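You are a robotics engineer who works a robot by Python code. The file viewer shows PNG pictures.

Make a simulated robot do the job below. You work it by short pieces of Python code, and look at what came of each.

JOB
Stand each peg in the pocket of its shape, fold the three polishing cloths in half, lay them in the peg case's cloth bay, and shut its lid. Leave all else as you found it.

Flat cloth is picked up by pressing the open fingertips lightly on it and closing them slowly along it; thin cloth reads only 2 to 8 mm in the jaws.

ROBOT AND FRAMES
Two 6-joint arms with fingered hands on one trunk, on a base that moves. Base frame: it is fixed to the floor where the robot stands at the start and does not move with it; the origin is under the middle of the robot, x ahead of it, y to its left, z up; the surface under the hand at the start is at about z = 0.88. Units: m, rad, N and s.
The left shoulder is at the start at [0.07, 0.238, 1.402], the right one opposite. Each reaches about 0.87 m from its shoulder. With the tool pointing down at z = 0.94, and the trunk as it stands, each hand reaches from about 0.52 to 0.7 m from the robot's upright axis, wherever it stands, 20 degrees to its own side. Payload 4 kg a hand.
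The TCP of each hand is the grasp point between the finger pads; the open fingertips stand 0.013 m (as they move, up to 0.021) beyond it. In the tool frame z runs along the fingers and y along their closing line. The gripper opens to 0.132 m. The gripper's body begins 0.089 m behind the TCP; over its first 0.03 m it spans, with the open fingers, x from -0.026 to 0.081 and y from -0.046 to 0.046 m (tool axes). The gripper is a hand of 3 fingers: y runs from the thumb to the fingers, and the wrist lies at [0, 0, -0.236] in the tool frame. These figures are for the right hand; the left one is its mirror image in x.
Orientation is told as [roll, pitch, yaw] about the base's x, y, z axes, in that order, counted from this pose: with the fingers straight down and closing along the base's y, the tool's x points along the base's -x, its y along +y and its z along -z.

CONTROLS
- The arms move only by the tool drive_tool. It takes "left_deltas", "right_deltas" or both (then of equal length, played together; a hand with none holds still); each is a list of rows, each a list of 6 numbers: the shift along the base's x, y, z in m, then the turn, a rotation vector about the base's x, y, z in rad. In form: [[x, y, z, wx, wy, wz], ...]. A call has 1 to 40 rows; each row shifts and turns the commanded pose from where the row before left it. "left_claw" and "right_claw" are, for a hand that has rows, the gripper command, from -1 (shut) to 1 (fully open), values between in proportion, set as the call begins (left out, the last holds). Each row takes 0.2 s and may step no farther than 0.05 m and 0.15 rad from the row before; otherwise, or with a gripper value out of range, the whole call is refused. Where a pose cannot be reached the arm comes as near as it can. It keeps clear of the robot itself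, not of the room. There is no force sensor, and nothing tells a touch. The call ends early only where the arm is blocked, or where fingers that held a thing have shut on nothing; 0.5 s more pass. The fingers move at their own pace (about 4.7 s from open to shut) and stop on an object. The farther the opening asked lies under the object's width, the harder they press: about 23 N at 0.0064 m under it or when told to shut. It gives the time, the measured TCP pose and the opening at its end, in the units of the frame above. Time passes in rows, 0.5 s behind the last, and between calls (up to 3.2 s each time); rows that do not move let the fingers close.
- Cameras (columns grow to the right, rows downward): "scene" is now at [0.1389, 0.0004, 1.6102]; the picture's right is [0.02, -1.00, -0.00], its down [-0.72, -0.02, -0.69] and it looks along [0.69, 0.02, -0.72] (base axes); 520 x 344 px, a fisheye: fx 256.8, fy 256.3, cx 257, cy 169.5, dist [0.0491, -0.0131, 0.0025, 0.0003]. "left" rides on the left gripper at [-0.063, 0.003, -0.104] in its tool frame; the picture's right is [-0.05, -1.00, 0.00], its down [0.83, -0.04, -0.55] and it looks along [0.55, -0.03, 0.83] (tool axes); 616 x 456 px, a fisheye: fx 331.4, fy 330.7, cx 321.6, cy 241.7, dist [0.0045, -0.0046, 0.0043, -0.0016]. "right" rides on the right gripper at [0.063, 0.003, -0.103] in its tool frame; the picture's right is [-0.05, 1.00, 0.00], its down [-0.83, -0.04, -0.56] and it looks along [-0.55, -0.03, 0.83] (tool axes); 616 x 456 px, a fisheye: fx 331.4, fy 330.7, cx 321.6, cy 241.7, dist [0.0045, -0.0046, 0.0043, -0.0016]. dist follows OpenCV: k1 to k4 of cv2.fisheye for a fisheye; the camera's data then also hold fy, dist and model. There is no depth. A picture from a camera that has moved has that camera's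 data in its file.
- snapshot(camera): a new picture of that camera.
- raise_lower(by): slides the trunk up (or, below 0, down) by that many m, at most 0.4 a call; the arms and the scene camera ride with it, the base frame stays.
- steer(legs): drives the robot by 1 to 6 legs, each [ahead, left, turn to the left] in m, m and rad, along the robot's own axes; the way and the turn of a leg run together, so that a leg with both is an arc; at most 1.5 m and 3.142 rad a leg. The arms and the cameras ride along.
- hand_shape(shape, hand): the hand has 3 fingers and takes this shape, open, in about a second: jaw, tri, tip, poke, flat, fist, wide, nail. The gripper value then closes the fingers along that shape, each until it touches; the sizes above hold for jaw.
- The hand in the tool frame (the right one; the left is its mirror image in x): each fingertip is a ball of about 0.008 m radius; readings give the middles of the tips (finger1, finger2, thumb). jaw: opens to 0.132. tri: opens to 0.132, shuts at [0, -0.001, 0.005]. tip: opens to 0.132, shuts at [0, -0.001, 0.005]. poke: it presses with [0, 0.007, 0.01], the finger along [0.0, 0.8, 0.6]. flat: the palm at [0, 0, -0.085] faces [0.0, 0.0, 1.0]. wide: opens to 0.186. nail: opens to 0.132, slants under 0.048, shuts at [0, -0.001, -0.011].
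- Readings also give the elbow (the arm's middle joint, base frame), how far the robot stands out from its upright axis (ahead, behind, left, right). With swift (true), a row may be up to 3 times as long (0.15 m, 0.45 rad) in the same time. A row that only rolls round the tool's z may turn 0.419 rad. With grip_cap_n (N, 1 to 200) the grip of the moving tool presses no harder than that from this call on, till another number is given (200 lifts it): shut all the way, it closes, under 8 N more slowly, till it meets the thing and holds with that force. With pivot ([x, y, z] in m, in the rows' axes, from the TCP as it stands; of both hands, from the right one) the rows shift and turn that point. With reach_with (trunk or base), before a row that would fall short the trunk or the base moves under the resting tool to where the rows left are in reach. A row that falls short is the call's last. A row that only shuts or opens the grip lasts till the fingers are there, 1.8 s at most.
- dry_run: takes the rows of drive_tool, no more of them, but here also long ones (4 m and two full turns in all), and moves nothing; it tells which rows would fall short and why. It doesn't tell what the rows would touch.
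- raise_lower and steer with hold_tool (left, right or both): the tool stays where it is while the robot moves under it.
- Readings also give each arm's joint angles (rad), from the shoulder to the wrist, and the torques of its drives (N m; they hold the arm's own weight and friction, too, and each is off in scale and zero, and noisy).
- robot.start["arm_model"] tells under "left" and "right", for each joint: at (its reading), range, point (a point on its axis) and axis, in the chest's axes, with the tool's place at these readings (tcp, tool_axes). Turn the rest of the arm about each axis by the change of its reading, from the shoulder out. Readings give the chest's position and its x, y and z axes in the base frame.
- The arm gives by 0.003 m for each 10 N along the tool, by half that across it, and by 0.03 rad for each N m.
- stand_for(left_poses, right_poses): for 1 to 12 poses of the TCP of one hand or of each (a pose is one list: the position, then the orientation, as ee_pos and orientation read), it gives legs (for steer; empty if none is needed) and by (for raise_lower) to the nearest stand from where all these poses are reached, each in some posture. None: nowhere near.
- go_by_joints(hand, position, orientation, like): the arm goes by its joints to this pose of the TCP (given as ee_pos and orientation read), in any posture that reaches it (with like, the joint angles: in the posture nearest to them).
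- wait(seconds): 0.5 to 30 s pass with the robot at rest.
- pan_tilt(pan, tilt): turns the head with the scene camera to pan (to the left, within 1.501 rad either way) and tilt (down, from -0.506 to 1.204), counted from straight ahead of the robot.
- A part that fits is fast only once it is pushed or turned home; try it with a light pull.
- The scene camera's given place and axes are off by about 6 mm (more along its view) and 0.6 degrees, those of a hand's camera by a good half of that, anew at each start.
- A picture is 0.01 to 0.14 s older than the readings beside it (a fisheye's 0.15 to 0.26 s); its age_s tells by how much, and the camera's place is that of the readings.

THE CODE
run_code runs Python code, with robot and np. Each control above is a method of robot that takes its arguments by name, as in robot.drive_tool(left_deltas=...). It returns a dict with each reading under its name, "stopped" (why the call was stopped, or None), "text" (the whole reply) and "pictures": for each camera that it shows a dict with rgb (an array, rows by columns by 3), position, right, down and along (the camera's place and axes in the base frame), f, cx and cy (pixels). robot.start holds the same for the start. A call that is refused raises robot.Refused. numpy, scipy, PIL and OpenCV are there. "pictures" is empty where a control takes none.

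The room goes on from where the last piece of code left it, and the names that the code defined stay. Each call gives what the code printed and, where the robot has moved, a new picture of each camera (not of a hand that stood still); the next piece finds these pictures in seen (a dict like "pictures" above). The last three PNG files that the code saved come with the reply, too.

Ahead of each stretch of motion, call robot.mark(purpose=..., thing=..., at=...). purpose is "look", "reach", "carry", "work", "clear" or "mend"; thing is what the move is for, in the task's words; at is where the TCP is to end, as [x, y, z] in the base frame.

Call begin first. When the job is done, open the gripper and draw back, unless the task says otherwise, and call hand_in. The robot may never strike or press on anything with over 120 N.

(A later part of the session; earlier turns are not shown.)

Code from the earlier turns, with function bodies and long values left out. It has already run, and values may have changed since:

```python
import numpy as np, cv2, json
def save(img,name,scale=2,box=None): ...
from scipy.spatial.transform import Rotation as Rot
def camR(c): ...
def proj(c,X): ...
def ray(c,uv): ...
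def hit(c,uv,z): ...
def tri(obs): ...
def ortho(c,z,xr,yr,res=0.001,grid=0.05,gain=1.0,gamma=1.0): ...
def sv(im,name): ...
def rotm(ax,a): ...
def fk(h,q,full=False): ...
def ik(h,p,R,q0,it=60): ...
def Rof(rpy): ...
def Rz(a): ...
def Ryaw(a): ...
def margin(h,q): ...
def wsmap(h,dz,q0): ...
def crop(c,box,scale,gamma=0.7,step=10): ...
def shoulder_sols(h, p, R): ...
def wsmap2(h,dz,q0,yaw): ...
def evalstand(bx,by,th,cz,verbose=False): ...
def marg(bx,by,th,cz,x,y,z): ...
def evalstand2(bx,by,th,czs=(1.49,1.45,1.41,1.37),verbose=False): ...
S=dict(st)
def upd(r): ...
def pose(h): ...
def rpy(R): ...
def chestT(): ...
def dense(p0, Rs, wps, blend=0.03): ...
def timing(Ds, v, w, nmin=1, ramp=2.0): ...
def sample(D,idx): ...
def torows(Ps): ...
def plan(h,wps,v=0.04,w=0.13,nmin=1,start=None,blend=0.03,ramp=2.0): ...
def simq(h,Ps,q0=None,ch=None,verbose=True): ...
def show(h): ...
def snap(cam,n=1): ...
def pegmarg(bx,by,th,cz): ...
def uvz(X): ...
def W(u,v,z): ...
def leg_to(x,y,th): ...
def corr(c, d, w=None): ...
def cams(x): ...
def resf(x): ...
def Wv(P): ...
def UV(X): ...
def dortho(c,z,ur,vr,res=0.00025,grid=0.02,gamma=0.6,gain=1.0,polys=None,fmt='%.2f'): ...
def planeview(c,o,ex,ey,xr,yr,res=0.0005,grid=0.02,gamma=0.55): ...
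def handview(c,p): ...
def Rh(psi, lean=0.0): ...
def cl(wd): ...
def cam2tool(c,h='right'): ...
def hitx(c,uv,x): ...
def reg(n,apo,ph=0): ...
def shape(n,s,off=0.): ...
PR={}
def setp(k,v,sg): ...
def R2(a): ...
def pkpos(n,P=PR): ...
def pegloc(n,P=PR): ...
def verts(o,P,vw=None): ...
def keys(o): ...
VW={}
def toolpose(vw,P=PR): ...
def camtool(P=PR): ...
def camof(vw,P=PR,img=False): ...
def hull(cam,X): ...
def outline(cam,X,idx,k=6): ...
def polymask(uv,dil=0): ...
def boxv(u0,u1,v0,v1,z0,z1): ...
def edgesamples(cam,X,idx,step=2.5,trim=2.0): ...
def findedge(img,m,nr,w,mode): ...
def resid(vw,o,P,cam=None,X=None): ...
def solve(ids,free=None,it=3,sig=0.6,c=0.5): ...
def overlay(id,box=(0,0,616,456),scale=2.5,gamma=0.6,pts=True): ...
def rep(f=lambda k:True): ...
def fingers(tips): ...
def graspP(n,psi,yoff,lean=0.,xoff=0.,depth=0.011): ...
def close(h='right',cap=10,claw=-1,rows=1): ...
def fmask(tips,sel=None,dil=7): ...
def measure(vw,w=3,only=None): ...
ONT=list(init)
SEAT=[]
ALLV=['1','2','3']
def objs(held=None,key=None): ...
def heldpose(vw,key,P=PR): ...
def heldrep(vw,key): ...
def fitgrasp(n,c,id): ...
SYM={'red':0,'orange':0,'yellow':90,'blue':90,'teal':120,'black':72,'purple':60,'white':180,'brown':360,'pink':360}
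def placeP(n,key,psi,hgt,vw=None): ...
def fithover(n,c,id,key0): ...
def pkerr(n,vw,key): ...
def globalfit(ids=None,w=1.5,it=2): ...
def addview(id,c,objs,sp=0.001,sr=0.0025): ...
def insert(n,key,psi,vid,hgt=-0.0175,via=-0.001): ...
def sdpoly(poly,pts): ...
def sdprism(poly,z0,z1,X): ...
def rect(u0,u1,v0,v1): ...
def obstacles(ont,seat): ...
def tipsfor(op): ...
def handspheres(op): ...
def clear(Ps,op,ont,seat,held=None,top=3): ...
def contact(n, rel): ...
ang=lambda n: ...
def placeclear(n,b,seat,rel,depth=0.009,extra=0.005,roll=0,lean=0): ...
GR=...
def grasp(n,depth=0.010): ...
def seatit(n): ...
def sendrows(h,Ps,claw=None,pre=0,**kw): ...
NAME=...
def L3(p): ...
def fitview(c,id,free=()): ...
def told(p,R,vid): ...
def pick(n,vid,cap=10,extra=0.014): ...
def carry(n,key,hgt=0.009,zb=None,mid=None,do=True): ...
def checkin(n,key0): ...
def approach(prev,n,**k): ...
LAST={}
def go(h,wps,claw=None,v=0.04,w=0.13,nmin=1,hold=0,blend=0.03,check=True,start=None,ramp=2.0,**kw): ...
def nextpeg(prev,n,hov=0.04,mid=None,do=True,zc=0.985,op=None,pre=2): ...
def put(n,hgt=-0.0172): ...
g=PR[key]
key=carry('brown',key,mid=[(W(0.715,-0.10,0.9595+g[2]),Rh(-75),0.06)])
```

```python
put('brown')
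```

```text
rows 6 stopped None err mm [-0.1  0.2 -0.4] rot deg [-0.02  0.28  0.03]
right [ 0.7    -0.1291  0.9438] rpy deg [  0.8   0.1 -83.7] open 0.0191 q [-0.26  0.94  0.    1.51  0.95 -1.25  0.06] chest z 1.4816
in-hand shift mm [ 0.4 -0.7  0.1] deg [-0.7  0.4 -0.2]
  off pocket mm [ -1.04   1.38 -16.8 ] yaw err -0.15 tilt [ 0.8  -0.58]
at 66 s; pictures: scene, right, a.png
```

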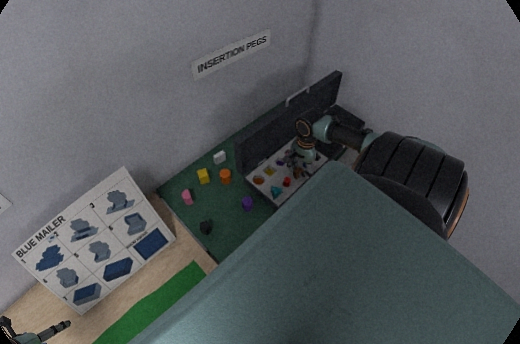

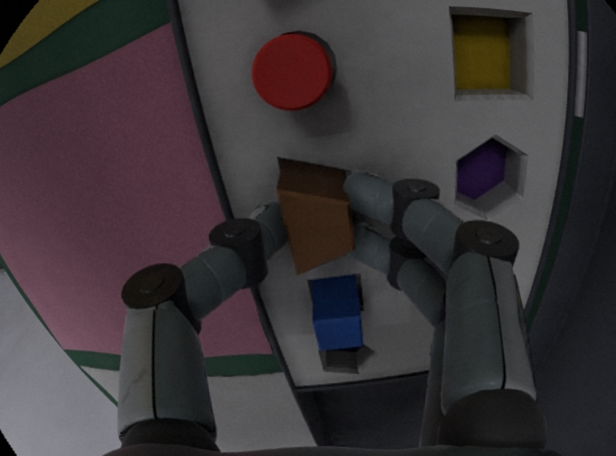

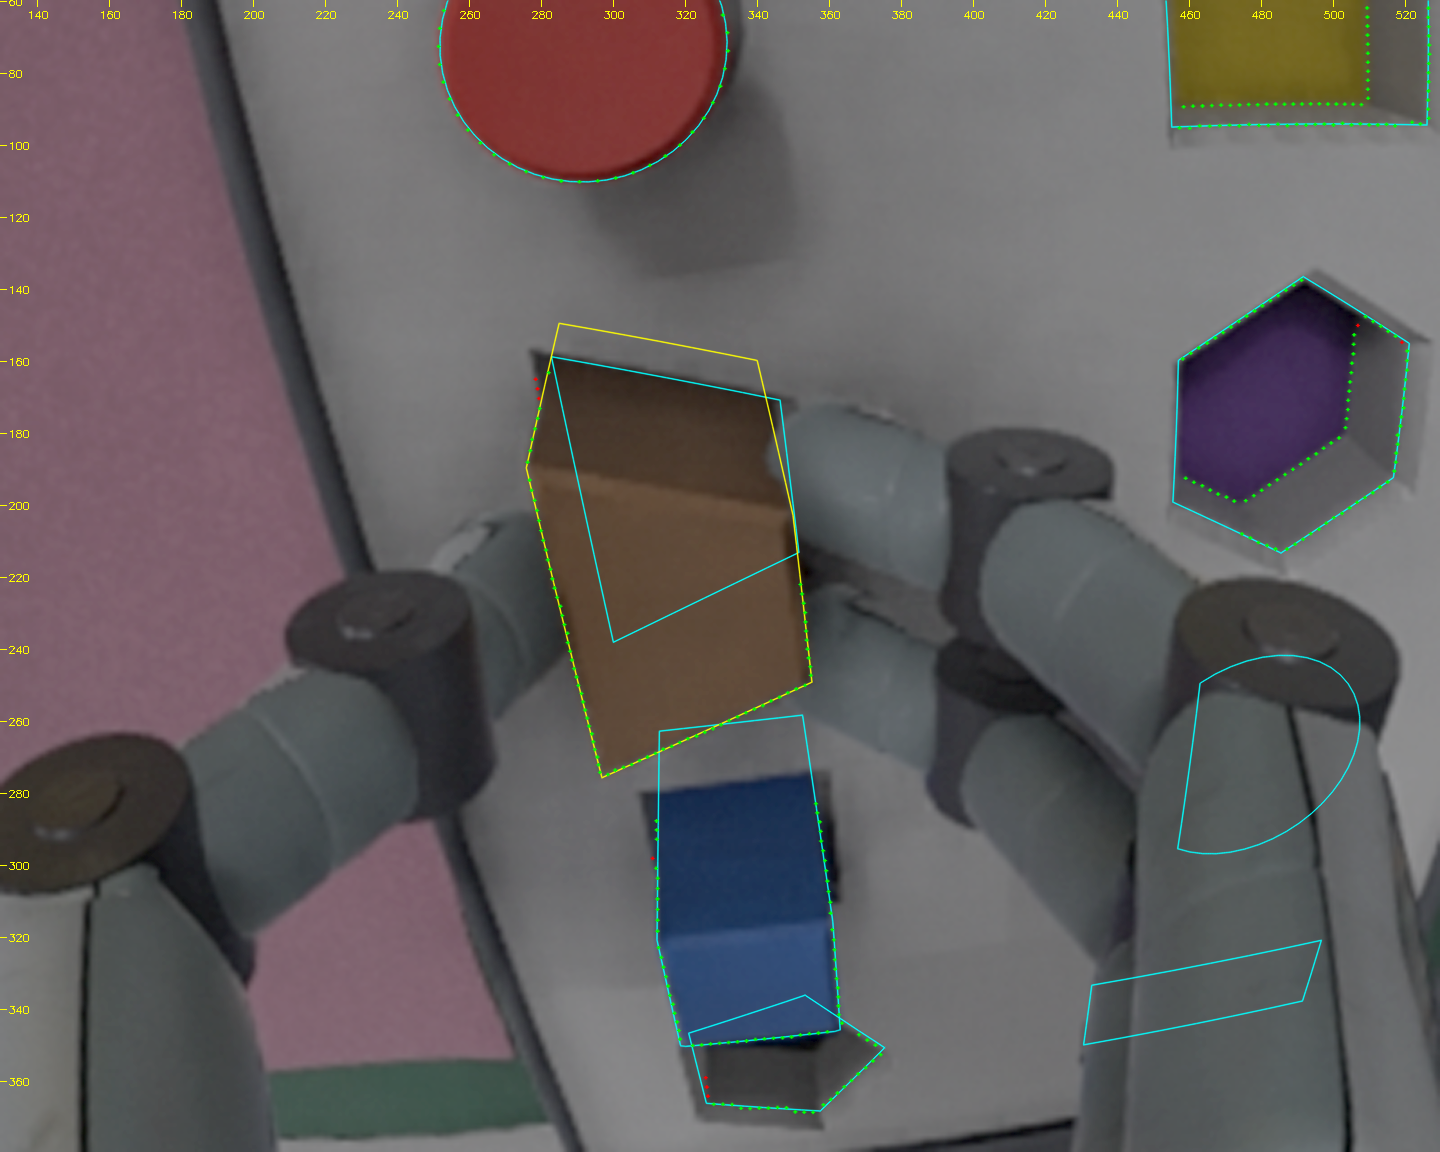

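```python
def okgrip(key):
    g=PR[key]; assert np.abs(g[:2]).max()<0.006 and S['right_opening']>0.008, 'grip'
approach('brown','black'); sv(overlay('blacka',scale=2),'c.png')
assert np.abs(PR['vw_blacka'][:3]).max()<0.004
key=pick('black','blacka'); okgrip(key); sv(overlay('blackg',(130,60,530,380),3),'b.png')
key=carry('black',key)
globalfit(it=1); pkerr('black',VW['blackh'],key)
```

```text
right rows 14 ok True margin 0.17 j7 -0.23..0.18 maxstep 0.13 end [ 0.05 -0.19  0.    1.69 -0.2  -1.74 -0.22]
clear [('s_brown', 15.9), ('s_teal', 23.2), ('black', 25.1)] at start [('case', 7.0), ('s_blue', 26.0), ('s_red', 36.6)]
rows 16 stopped None err mm [ -0.3 -10.8  18. ] rot deg [-0.06 -0.15 -0.8 ]
right [0.7017 0.2292 0.9752] rpy deg [  0.1  -0.1 -66.9] open 0.0413 q [ 0.04 -0.18  0.    1.77 -0.18 -1.8  -0.22] chest z 1.4816
blacka (307, 0.131) view corr [-0.15  0.63 -0.94 -2.78 -2.09  0.31]
vw [-0.1  0.6 -0.9 -2.8 -2.1  0.3]
rows 6 stopped None err mm [ 0.4 -1.2 -0.8] rot deg [ 0.06 -0.34  0.14]
right [0.7025 0.2381 0.9173] rpy deg [  0.3   0.1 -66. ] open 0.0413 q [ 0.04 -0.17  0.    1.59 -0.16 -1.62 -0.2 ] chest z 1.4816
stopped None t 74.4
right [0.7023 0.2382 0.9172] rpy deg [  0.3   0.1 -66. ] open 0.0221 q [ 0.04 -0.17  0.    1.59 -0.16 -1.62 -0.2 ] chest z 1.4815
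[[0.0123, 0.019, 0.0046], [-0.0116, 0.0158, 0.0047], [0.0004, -0.0211, 0.0044]]
before [ 2.29  0.48 39.97] [-0.36 -0.04 89.88]
(251, 0.128) 103 view corr [ 0.15 -0.58 -0.56 -0.58 -1.75  0.03]
g_blackg in tool [ 2.02 -0.34 39.35] [-1.03 -0.66 89.27] sd [0.12 0.11 0.38] [0.18 0.42 0.37]
  bottom uvz [735.03  96.04 877.29] axis tilt deg (u,v) [0.51 0.74] yaw 11.86
right rows 19 ok True margin 0.12 j7 -0.43..0.05 maxstep 0.14 end [-0.08  1.03  0.    1.1   1.13 -1.25 -0.43]
clear [('case', 5.7), ('s_blue', 11.9), ('s_brown', 11.9), ('s_red', 11.9)]
rows 19 stopped None err mm [-21.9 480.7 -33.2] rot deg [-0.75  0.53 11.42]
right [0.7021 0.2383 0.9353] rpy deg [  0.3   0.1 -66. ] open 0.0215 q [ 0.03 -0.18  0.    1.65 -0.18 -1.67 -0.22] chest z 1.4815
(103, 0.112) (256, 0.119) view corr [ 0.54 -0.35 -3.78  1.3  -1.82 -0.25]
g_blackh in tool [ 1.98 -0.03 39.42] [-0.38 -0.86 89.26] sd [0.12 0.1  0.35] [0.18 0.39 0.34]
  bottom uvz [735.61  96.43 892.1 ] axis tilt deg (u,v) [-0.19  0.7 ] yaw 11.84
  off pocket mm [ 73.46 474.7  -28.06] yaw err 11.4 tilt [-0.19  0.7 ]
global (8921, 0.131)
cam [ 1.41  0.57 -2.32 -1.11  0.61  0.79] [0.39 0.36 0.4  0.93 1.29 1.39]
intr [  0.23 -74.35 270.38] [  0.46 241.68 223.91]
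zt [876.87] [0.39]
board [ 701.28 -263.67    7.73  920.41] [0.49 0.48 1.8  0.4 ]
grid [57.02 40.05] [0.11 0.11]
pk [ 0.8   1.46  3.2  18.04] [0.03 0.1  0.09 0.11]
  off pocket mm [ 73.34 474.43 -28.13] yaw err 11.39 tilt [-0.19  0.76]
at 75 s; pictures: scene, right, c.png, b.png, a.png
```

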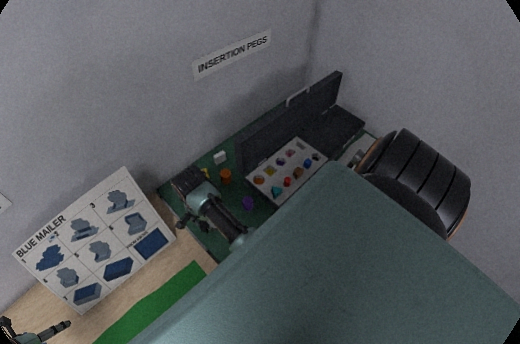

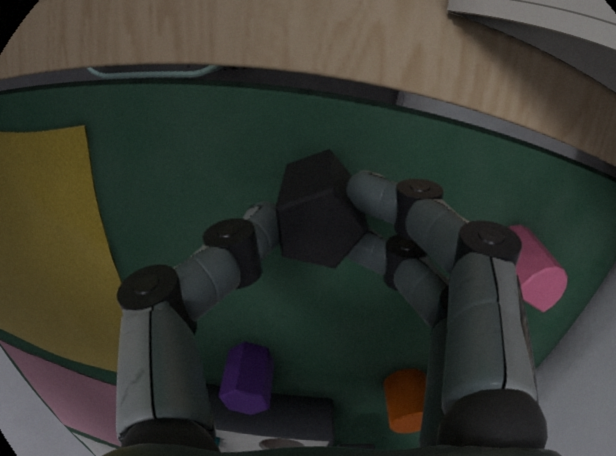

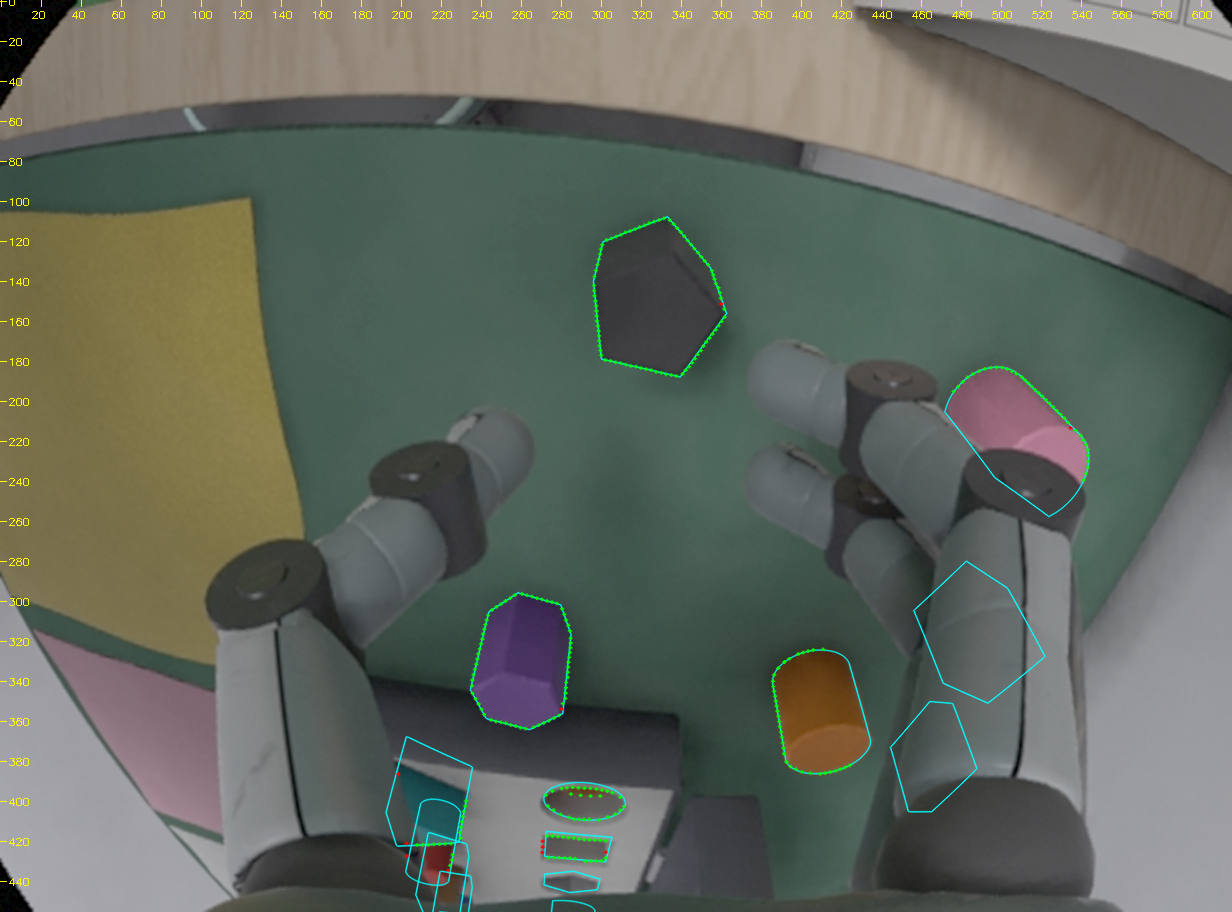

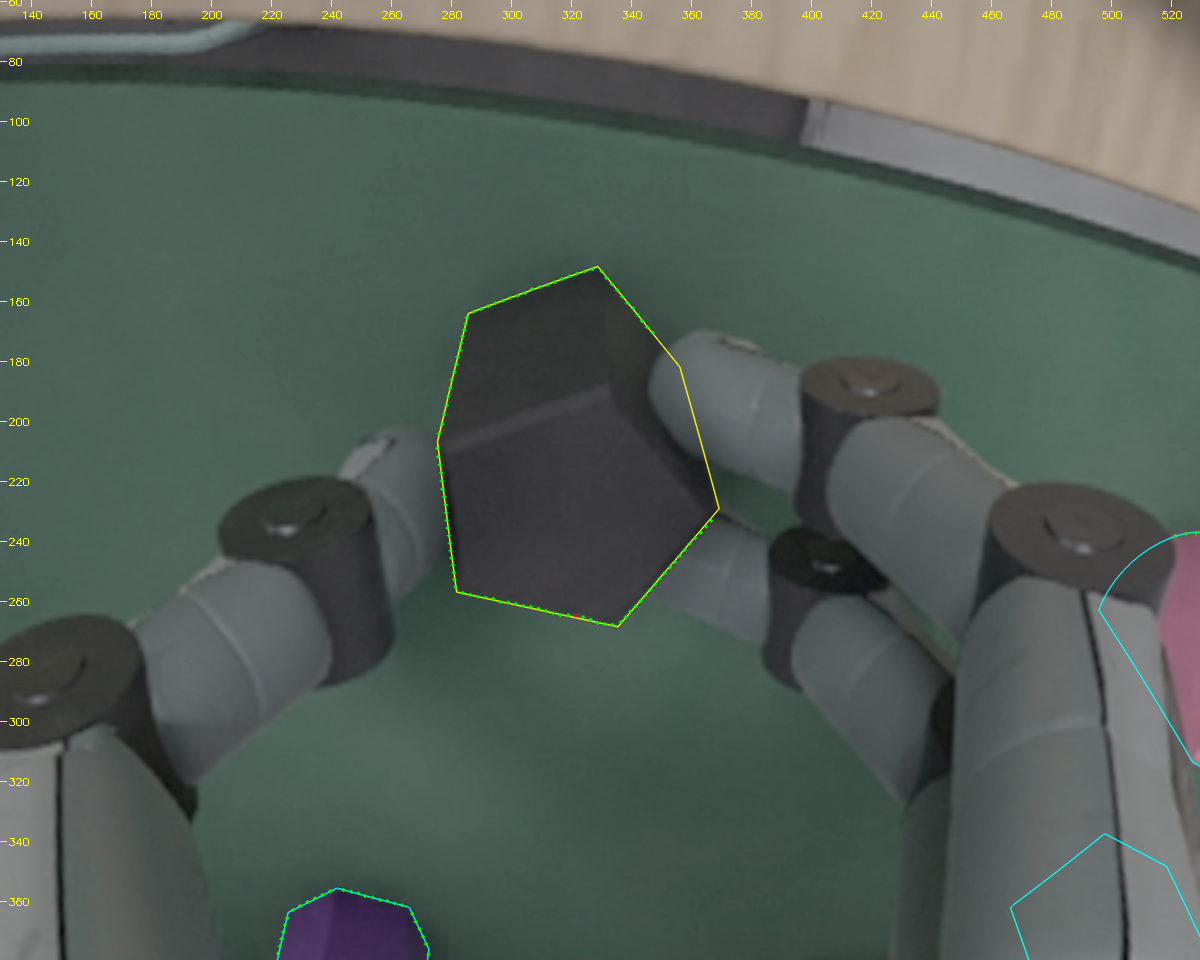

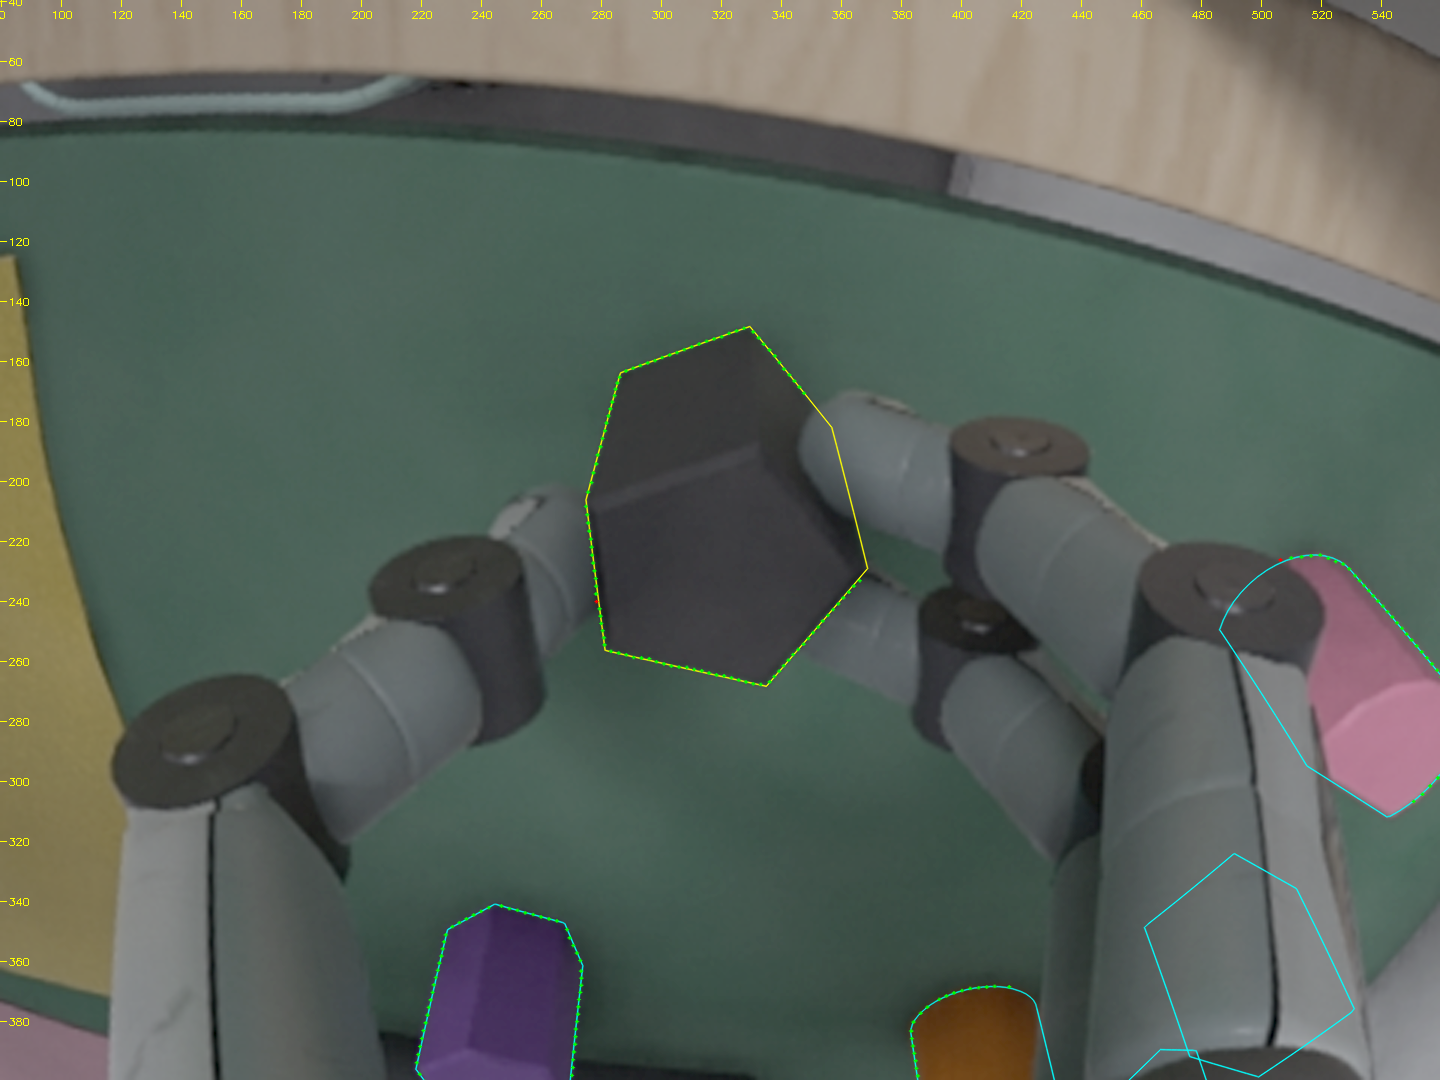

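```python
p0,Rs=pose('right')
for wps in ([(p0+[0,0,0.02],Rs)],[(p0+[0,0,0.06],Rs)],[(p0+Wv([0,-0.02,0.02]),Rs),(p0+Wv([0,-0.1,0.06]),Rs)],[(p0+Wv([0,-0.05,0.005]),Rs),(p0+Wv([-0.01,-0.1,0.06]),Rs)]):
    print(robot.dry_run(right_deltas=torows(plan('right',wps,v=0.01)))['text'].split('\n')[0:2])
print(S['right_elbow'],S['right_joint torques'])
```

```text
["right hand would fall short: row 2, 3 (row 2: the arm would meet the robot's body; short by 0.007 m and 0.0 rad; no clear posture reaches the last pose from here; it does with the base 0.071 m ahead and 0.071 to the left; it does with the tool turned by [0.087, 0.244, 0.0] rad about the base axes; with reach_with the robot looks for a place from which the rows are in reach)", 'right fingertips at the last pose, as now bent (base frame): [[0.715, 0.257, 0.95], [0.722, 0.234, 0.95], [0.683, 0.23, 0.951]]']
["right hand would fall short: row 2, 3, 4, 5, 6, 7, 8 (row 2: the arm would meet the robot's body; short by 0.008 m and 0.0 rad; no clear posture reaches the last pose from here; it does with the base 0.071 m ahead and 0.071 to the left; it does with the tool turned by [0.244, 0.105, 0.0] rad about the base axes; with reach_with the robot looks for a place from which the rows are in reach)", 'right fingertips at the last pose, as now bent (base frame): [[0.715, 0.257, 0.99], [0.722, 0.234, 0.99], [0.683, 0.23, 0.991]]']
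['every row is in reach', 'right fingertips at the last pose, as now bent (base frame): [[0.735, 0.159, 0.99], [0.742, 0.136, 0.99], [0.703, 0.132, 0.991]]']
['every row is in reach', 'right fingertips at the last pose, as now bent (base frame): [[0.725, 0.157, 0.99], [0.732, 0.134, 0.99], [0.693, 0.13, 0.991]]']
[0.391, 0.166, 1.168] [6.97, -1.17, 0.44, 4.75, 0.17, 0.03, 0.03]
at 75 s; pictures: scene
```

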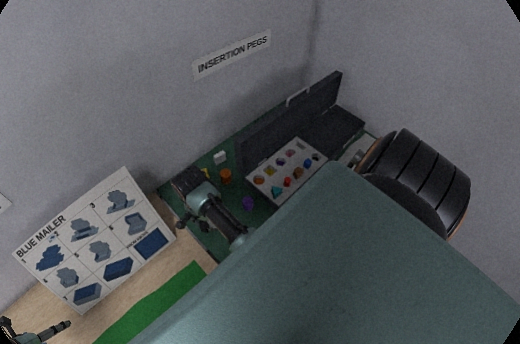

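```python
def dry(**a):
    t=robot.dry_run(**a)['text'].split('\n')[0]
    if 'every row is in reach' not in t: raise Exception(t)
def sendrows(h,Ps,claw=None,pre=0,**kw):
    rows=[[0,0,0.00005,0,0,0]]*pre+torows(Ps); a={h+'_deltas':rows}; dry(**a)
    if claw is not None: a[h+'_claw']=float(claw)
    r=upd(robot.drive_tool(**a,**kw)); p,R=pose(h); LAST[h]=Ps[-1]
    print('rows',len(rows),'stopped',r['stopped'],'err mm',np.round((p-Ps[-1][0])*1000,1),'rot deg',np.round(np.degrees(Rot.from_matrix(R@Ps[-1][1].T).as_rotvec()),2)); show(h)
    if r['stopped'] or np.linalg.norm(p-Ps[-1][0])>0.008: print(r['text'][:600]); raise Exception('ended short')
    return r
def go(h,wps,claw=None,v=0.04,w=0.13,nmin=1,blend=0.03,start=None,ramp=2.0,pre=0,**kw):
    return sendrows(h,plan(h,wps,v,w,nmin,start,blend,ramp),claw,pre,**kw)
def carry(n,key,hgt=0.009,zb=None,mid=None,do=True,up=(0,0)):
    p0,Rs=pose('right'); p,R=placeP(n,key,GR[n]['place'],hgt); gz=PR[key][2]
    zb=zb or (0.9485+0.011); zc=zb+gz
    wps=[(np.r_[p0[:2],zc]+Wv([up[0],up[1],0]),Rs,0.02)]+(mid or [])+[(np.r_[p[:2],zc],R,0.012),(p,R)]
    Ps=plan('right',wps,v=0.035); qs,oks=simq('right',Ps)
    D=dense(p0,Rs,wps)[::5]; c=clear(D,S['right_opening']+0.002,[k for k in ONT if k!=n],SEAT,held=(n,key),top=4); print('clear',c)
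    if not do: dry(right_deltas=torows(Ps)); return
    assert all(oks) and c[0][1]>2.0
    robot.mark(purpose='carry',thing=NAME[n],at=L3(placeP(n,key,GR[n]['place'],-0.018)[0]))
    sendrows('right',Ps)
    c=snap('right',8); key=fithover(n,c,n+'h',key); sv(overlay(n+'h',(80,40,560,400),3),'a.png'); return key
ALLV.remove('blackh'); PR['g_black0']=PR['g_blackh'].copy()
key=carry('black','g_black0',up=(-0.01,-0.09))
globalfit(it=1); pkerr('black',VW['blackh'],key)
```

```text
right rows 17 ok True margin 0.13 j7 -0.44..0.02 maxstep 0.14 end [-0.06  1.02  0.    1.08  1.12 -1.27 -0.44]
clear [('case', 5.9), ('s_brown', 11.6), ('s_blue', 11.6), ('s_red', 11.9)]
rows 17 stopped None err mm [ 0.1  0.2 -0.4] rot deg [ 0.02  0.09 -0.11]
right [ 0.7243 -0.242   0.9685] rpy deg [  0.3   1.  -77.5] open 0.0218 q [-0.09  1.03  0.    1.11  1.14 -1.26 -0.42] chest z 1.4815
(86, 0.306) (333, 0.269) view corr [ 0.3  -0.44  0.5  -0.47 -0.49  3.12]
g_blackh in tool [ 2.79  2.25 39.46] [ 2.75  0.65 90.  ] sd [0.12 0.13 0.37] [0.24 0.45 0.58]
  bottom uvz [ 664.77 -377.41  929.61] axis tilt deg (u,v) [-3.02 -1.66] yaw 1.19
  off pocket mm [2.54 0.63 9.2 ] yaw err 0.74 tilt [-3.02 -1.66]
global (9040, 0.135)
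cam [ 1.37  0.64 -2.25 -1.35  0.46  0.97] [0.38 0.36 0.38 0.92 1.25 1.31]
intr [  0.25 -50.04 392.51] [  0.45 239.17 221.98]
zt [876.67] [0.39]
board [ 701.15 -263.63    7.1   920.2 ] [0.46 0.45 1.69 0.4 ]
grid [56.97 40.02] [0.1  0.11]
pk [ 0.82  1.42  3.22 18.05] [0.02 0.1  0.09 0.11]
  off pocket mm [2.71 0.34 8.9 ] yaw err 0.7 tilt [-3.03 -1.78]
at 80 s; pictures: scene, right, a.png
```

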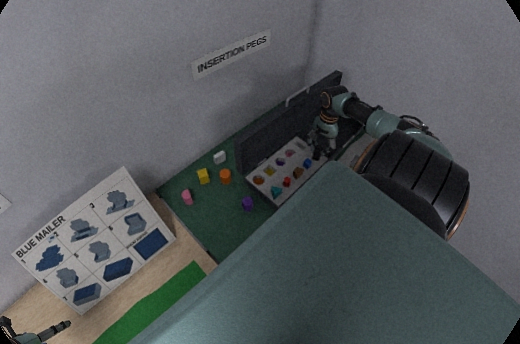

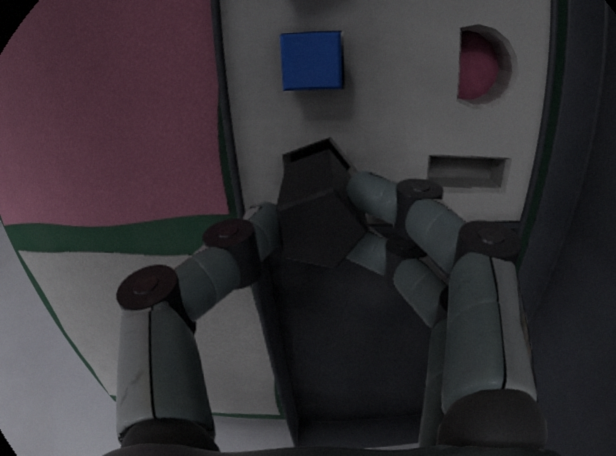

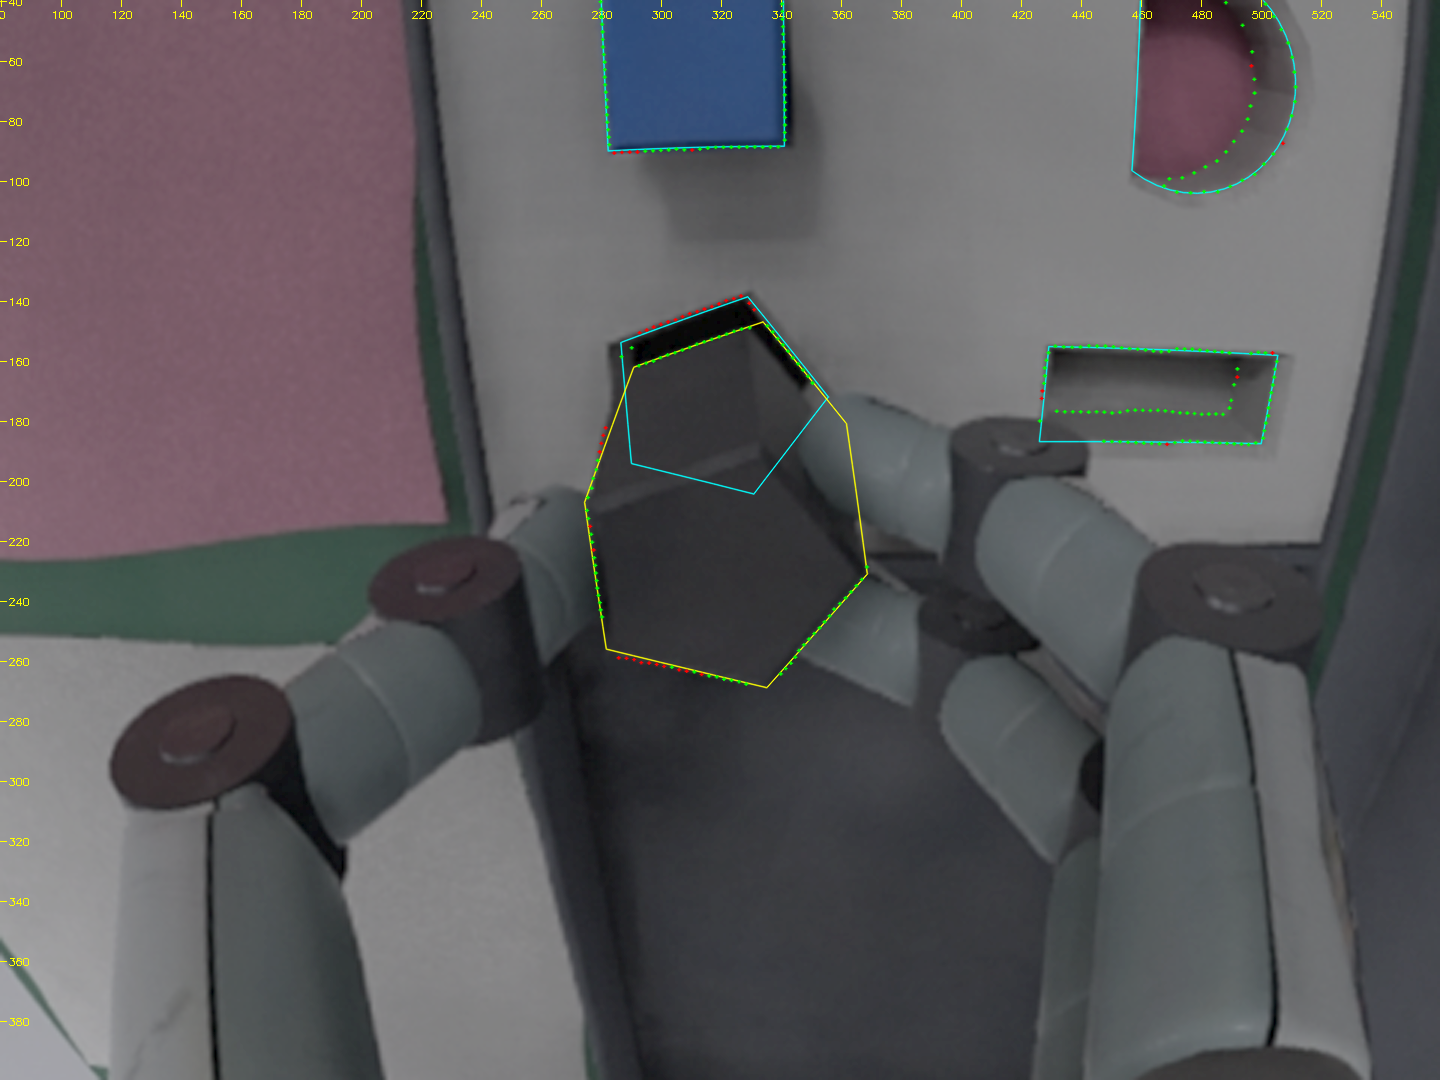

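```python
def refit(n,key0,ws=((1.5,0.6),(1.5,0.5))):
    id=n+'h'; key='g_'+id; vw=VW[id]; setp(key,PR[key0],[.001,.001,.0007,.02,.02,0.04 if SYM[n] else 1e-4])
    for w,cc in ws:
        measure(vw,w,lambda o:o[0]=='held'); r1=solve([id],lambda k:k==key,c=cc)
    measure(vw,1.5); r=solve([id],lambda k:k in('vw_'+id,key)); print(r1,r); heldrep(vw,key); pkerr(n,vw,key); sv(overlay(id,(230,110,420,290),7,gamma=0.45),'a.png')
refit('black','g_black0')
```

```text
(341, 0.193) (355, 0.206)
g_blackh in tool [ 1.88 -0.4  39.66] [-0.91 -0.21 89.28] sd [0.12 0.1  0.38] [0.19 0.42 0.48]
  bottom uvz [ 662.13 -378.27  929.16] axis tilt deg (u,v) [ 0.66 -0.72] yaw 0.59
  off pocket mm [ 0.15 -0.46  8.96] yaw err 0.18 tilt [ 0.66 -0.72]
at 80 s; pictures: a.png
```

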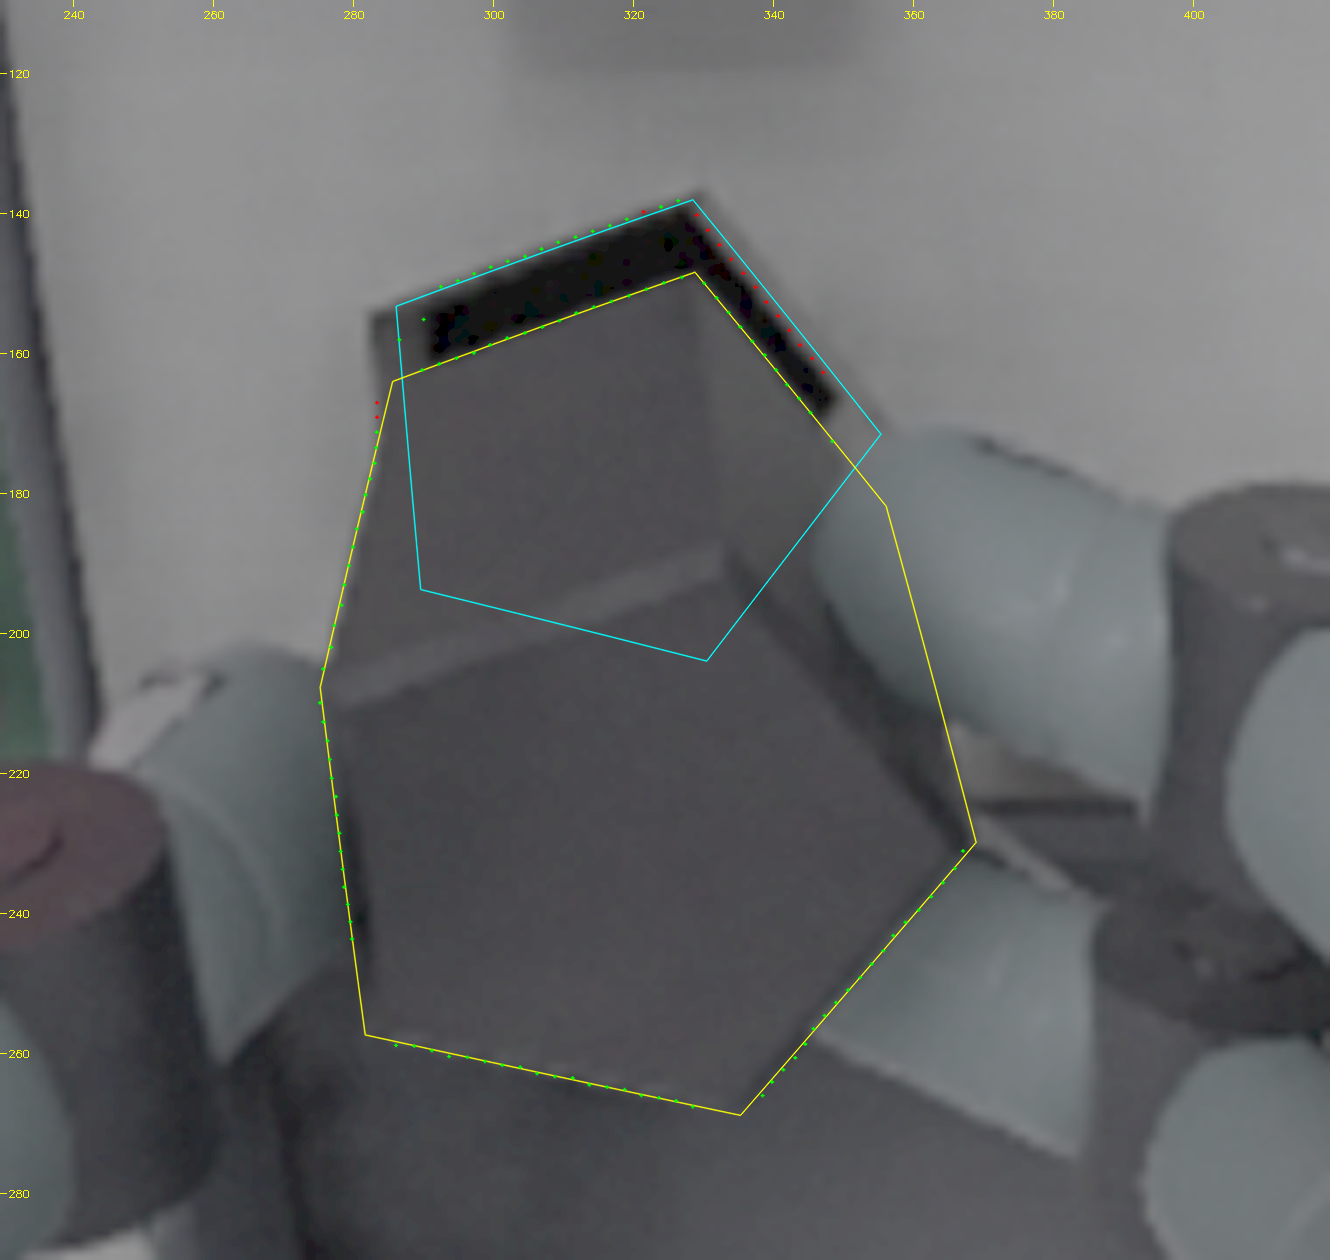

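```python
def fithover(n,c,id,key0):
    key='g_'+id; setp(key,PR[key0],[.002,.002,.0007,.04,.04,0.08 if SYM[n] else 1e-4]); addview(id,c,objs(n,key)); vw=VW[id]
    for w,cc in((3,1.5),(2,0.6),(2,0.5)):
        measure(vw,w,lambda o:o[0]=='held'); r1=solve([id],lambda k:k==key,c=cc)
    for w,cc in((5,2),(3,1),(1.5,0.5),(1.5,0.5)):
        measure(vw,w,lambda o:o[0]!='held'); r=solve([id],lambda k:k in('vw_'+id,key),c=cc)
    if id not in ALLV: ALLV.append(id)
    print(r1,r,'view corr',np.round(PR['vw_'+id]*1000,2)); heldrep(vw,key); pkerr(n,vw,key); return key
put('black')
nextpeg('black','pink',mid=[(W(0.71,-0.11,0.985),Rh(-5),0.06)],do=False)
```

```text
rows 6 stopped None err mm [ 0.5 -0.3  0.4] rot deg [0.33 0.32 0.11]
right [ 0.724  -0.2415  0.9428] rpy deg [  0.7   0.6 -77.6] open 0.0218 q [-0.04  0.96  0.    1.04  1.06 -1.23 -0.46] chest z 1.4816
in-hand shift mm [ 0.1 -1.2  0.1] deg [-1.7  0.5 -0. ]
  off pocket mm [ -1.34   0.54 -16.31] yaw err 0.11 tilt [ 1.66 -0.85]
right rows 24 ok True margin 0.22 j7 -2.56..-0.37 maxstep 0.15 end [ 0.49 -0.06  0.    1.1  -0.05 -1.6  -2.55]
clear [('lidside', 11.4), ('s_black', 15.9), ('lidtop', 23.0)] at start [('case', 5.9), ('s_blue', 33.7), ('lidtop', 85.0)]
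at 81 s; pictures: scene, right, a.png
```

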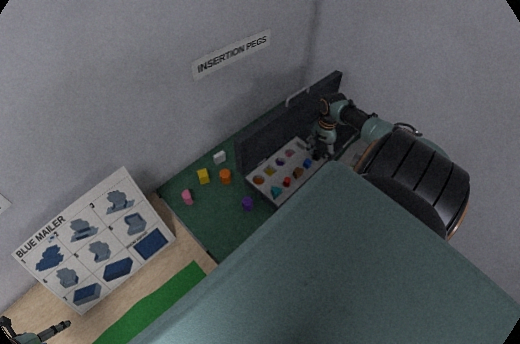

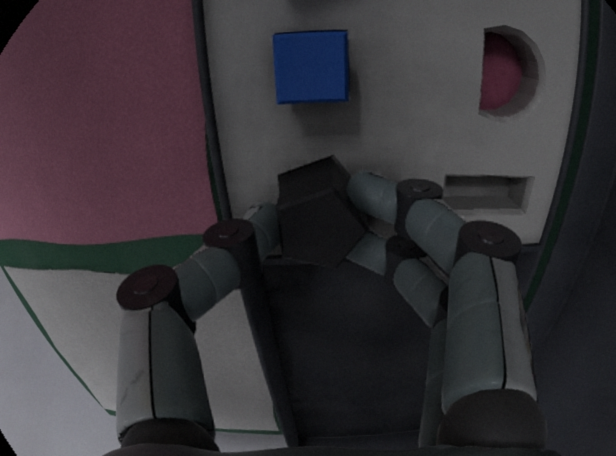

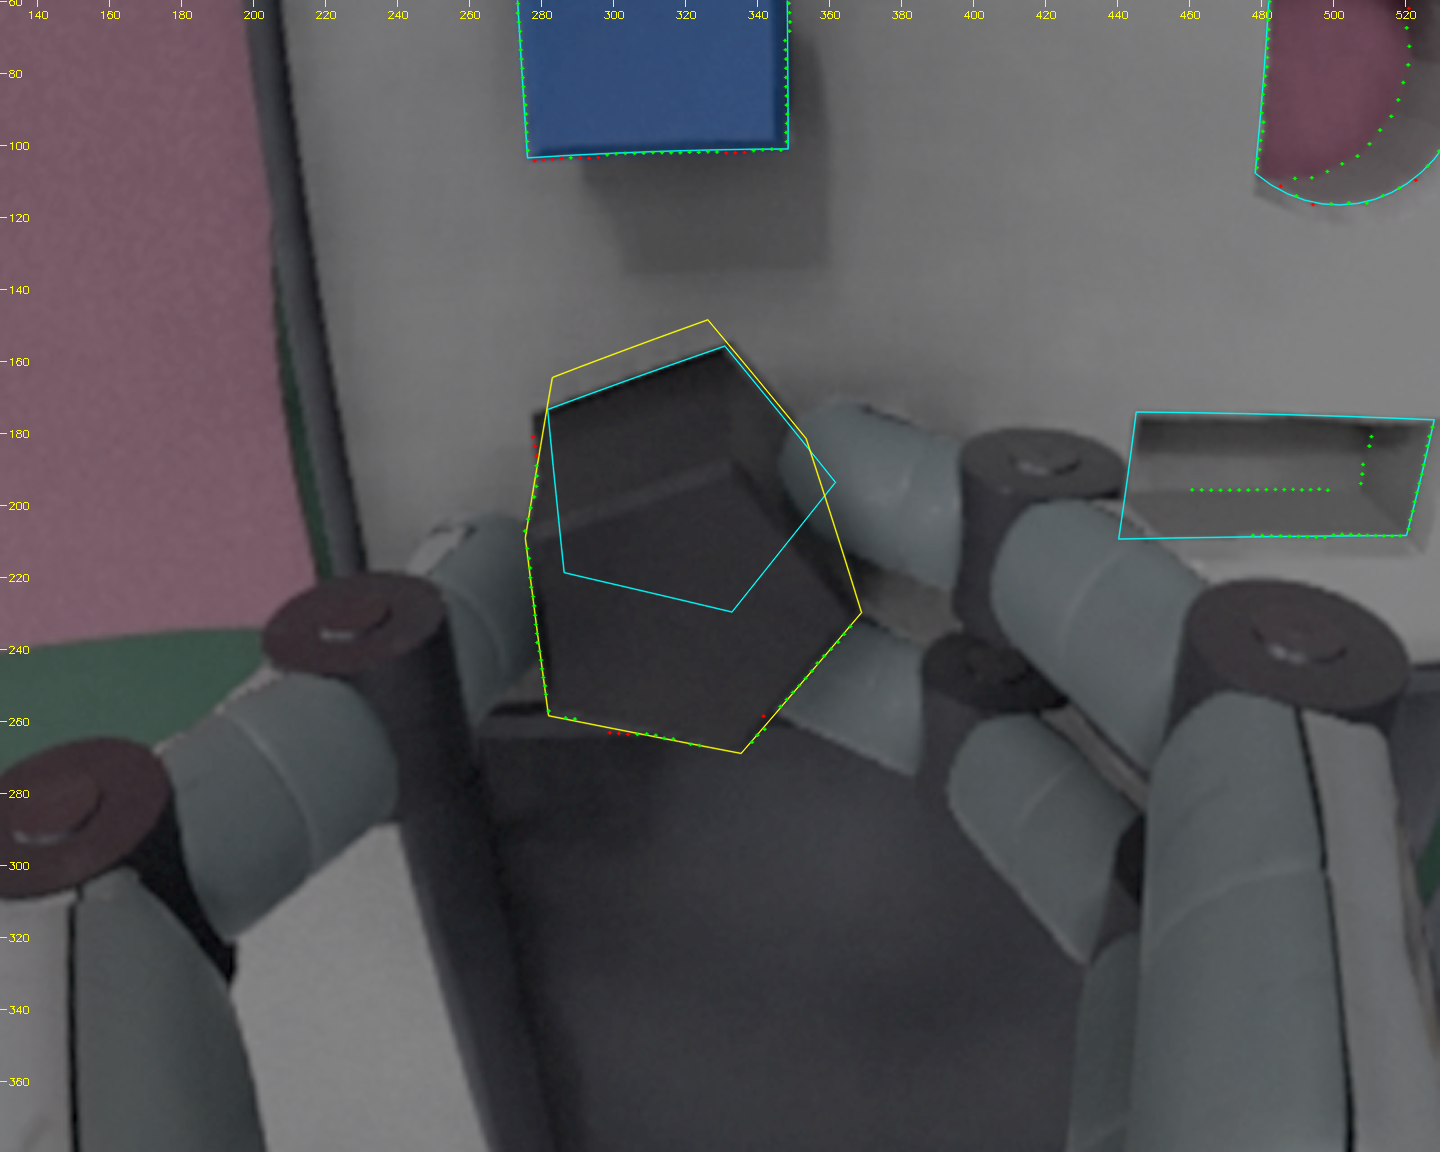

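```python
approach('black','pink',mid=[(W(0.705,-0.075,0.985),Rh(0),0.06)]); sv(overlay('pinka',scale=2),'c.png')
globalfit(it=1)
assert np.abs(PR['vw_pinka'][:3]).max()<0.004
key=pick('pink','pinka'); okgrip(key)
```

```text
right rows 24 ok True margin 0.20 j7 -2.56..-0.37 maxstep 0.15 end [ 0.49 -0.06  0.    1.1  -0.05 -1.6  -2.55]
clear [('s_black', 15.9), ('s_brown', 24.8), ('s_red', 25.0)] at start [('case', 5.9), ('s_blue', 33.7), ('lidtop', 85.0)]
rows 26 stopped None err mm [-0.1  1.1  0.8] rot deg [ 0.24  0.34 -0.05]
right [0.8372 0.2397 0.958 ] rpy deg [ 0.4 -0.1 70.4] open 0.0492 q [ 0.48 -0.06  0.    1.13 -0.05 -1.62 -2.56] chest z 1.4816
pinka (215, 0.125) view corr [-0.5   0.2   0.11 -1.25  1.42 -1.62]
global (9231, 0.133)
cam [ 1.52  0.65 -2.23 -1.48  0.37  1.13] [0.33 0.33 0.36 0.9  1.22 1.25]
intr [  0.24 -69.77 453.5 ] [  0.44 238.25 217.91]
zt [876.63] [0.39]
board [ 701.21 -263.56    6.96  920.2 ] [0.44 0.43 1.62 0.39]
grid [56.97 40.05] [0.1  0.11]
pk [ 0.8   1.48  3.23 18.06] [0.02 0.1  0.09 0.11]
vw [-0.2  0.2  0.2 -1.3  1.3 -1.3]
rows 4 stopped None err mm [-0.  -0.5 -0.8] rot deg [-0.23  0.13 -0.23]
right [0.8377 0.2379 0.9162] rpy deg [ 0.   0.2 70.4] open 0.0492 q [ 0.5  -0.06  0.    0.97 -0.05 -1.47 -2.55] chest z 1.4815
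stopped None t 91.2
right [0.8375 0.2378 0.916 ] rpy deg [ 0.   0.2 70.4] open 0.0304 q [ 0.5  -0.06  0.    0.97 -0.05 -1.47 -2.55] chest z 1.4815
[[0.0129, 0.0222, 0.0045], [-0.0123, 0.023, 0.0045], [0.0007, -0.0236, 0.0041]]
before [-1.75  0.72 39.26] [ 0.   -0.23 10.15]
(239, 0.053) 79 view corr [ 0.21 -0.99 -0.1  -0.92  0.24  0.06]
g_pinkg in tool [-1.16  0.58 38.61] [-0.48  0.3  10.23] sd [0.12 0.13 0.25] [0.22 0.31 0.4 ]
  bottom uvz [868.02  67.69 877.28] axis tilt deg (u,v) [-0.15  0.7 ] yaw 69.25
at 91 s; pictures: scene, right, c.png, a.png
```

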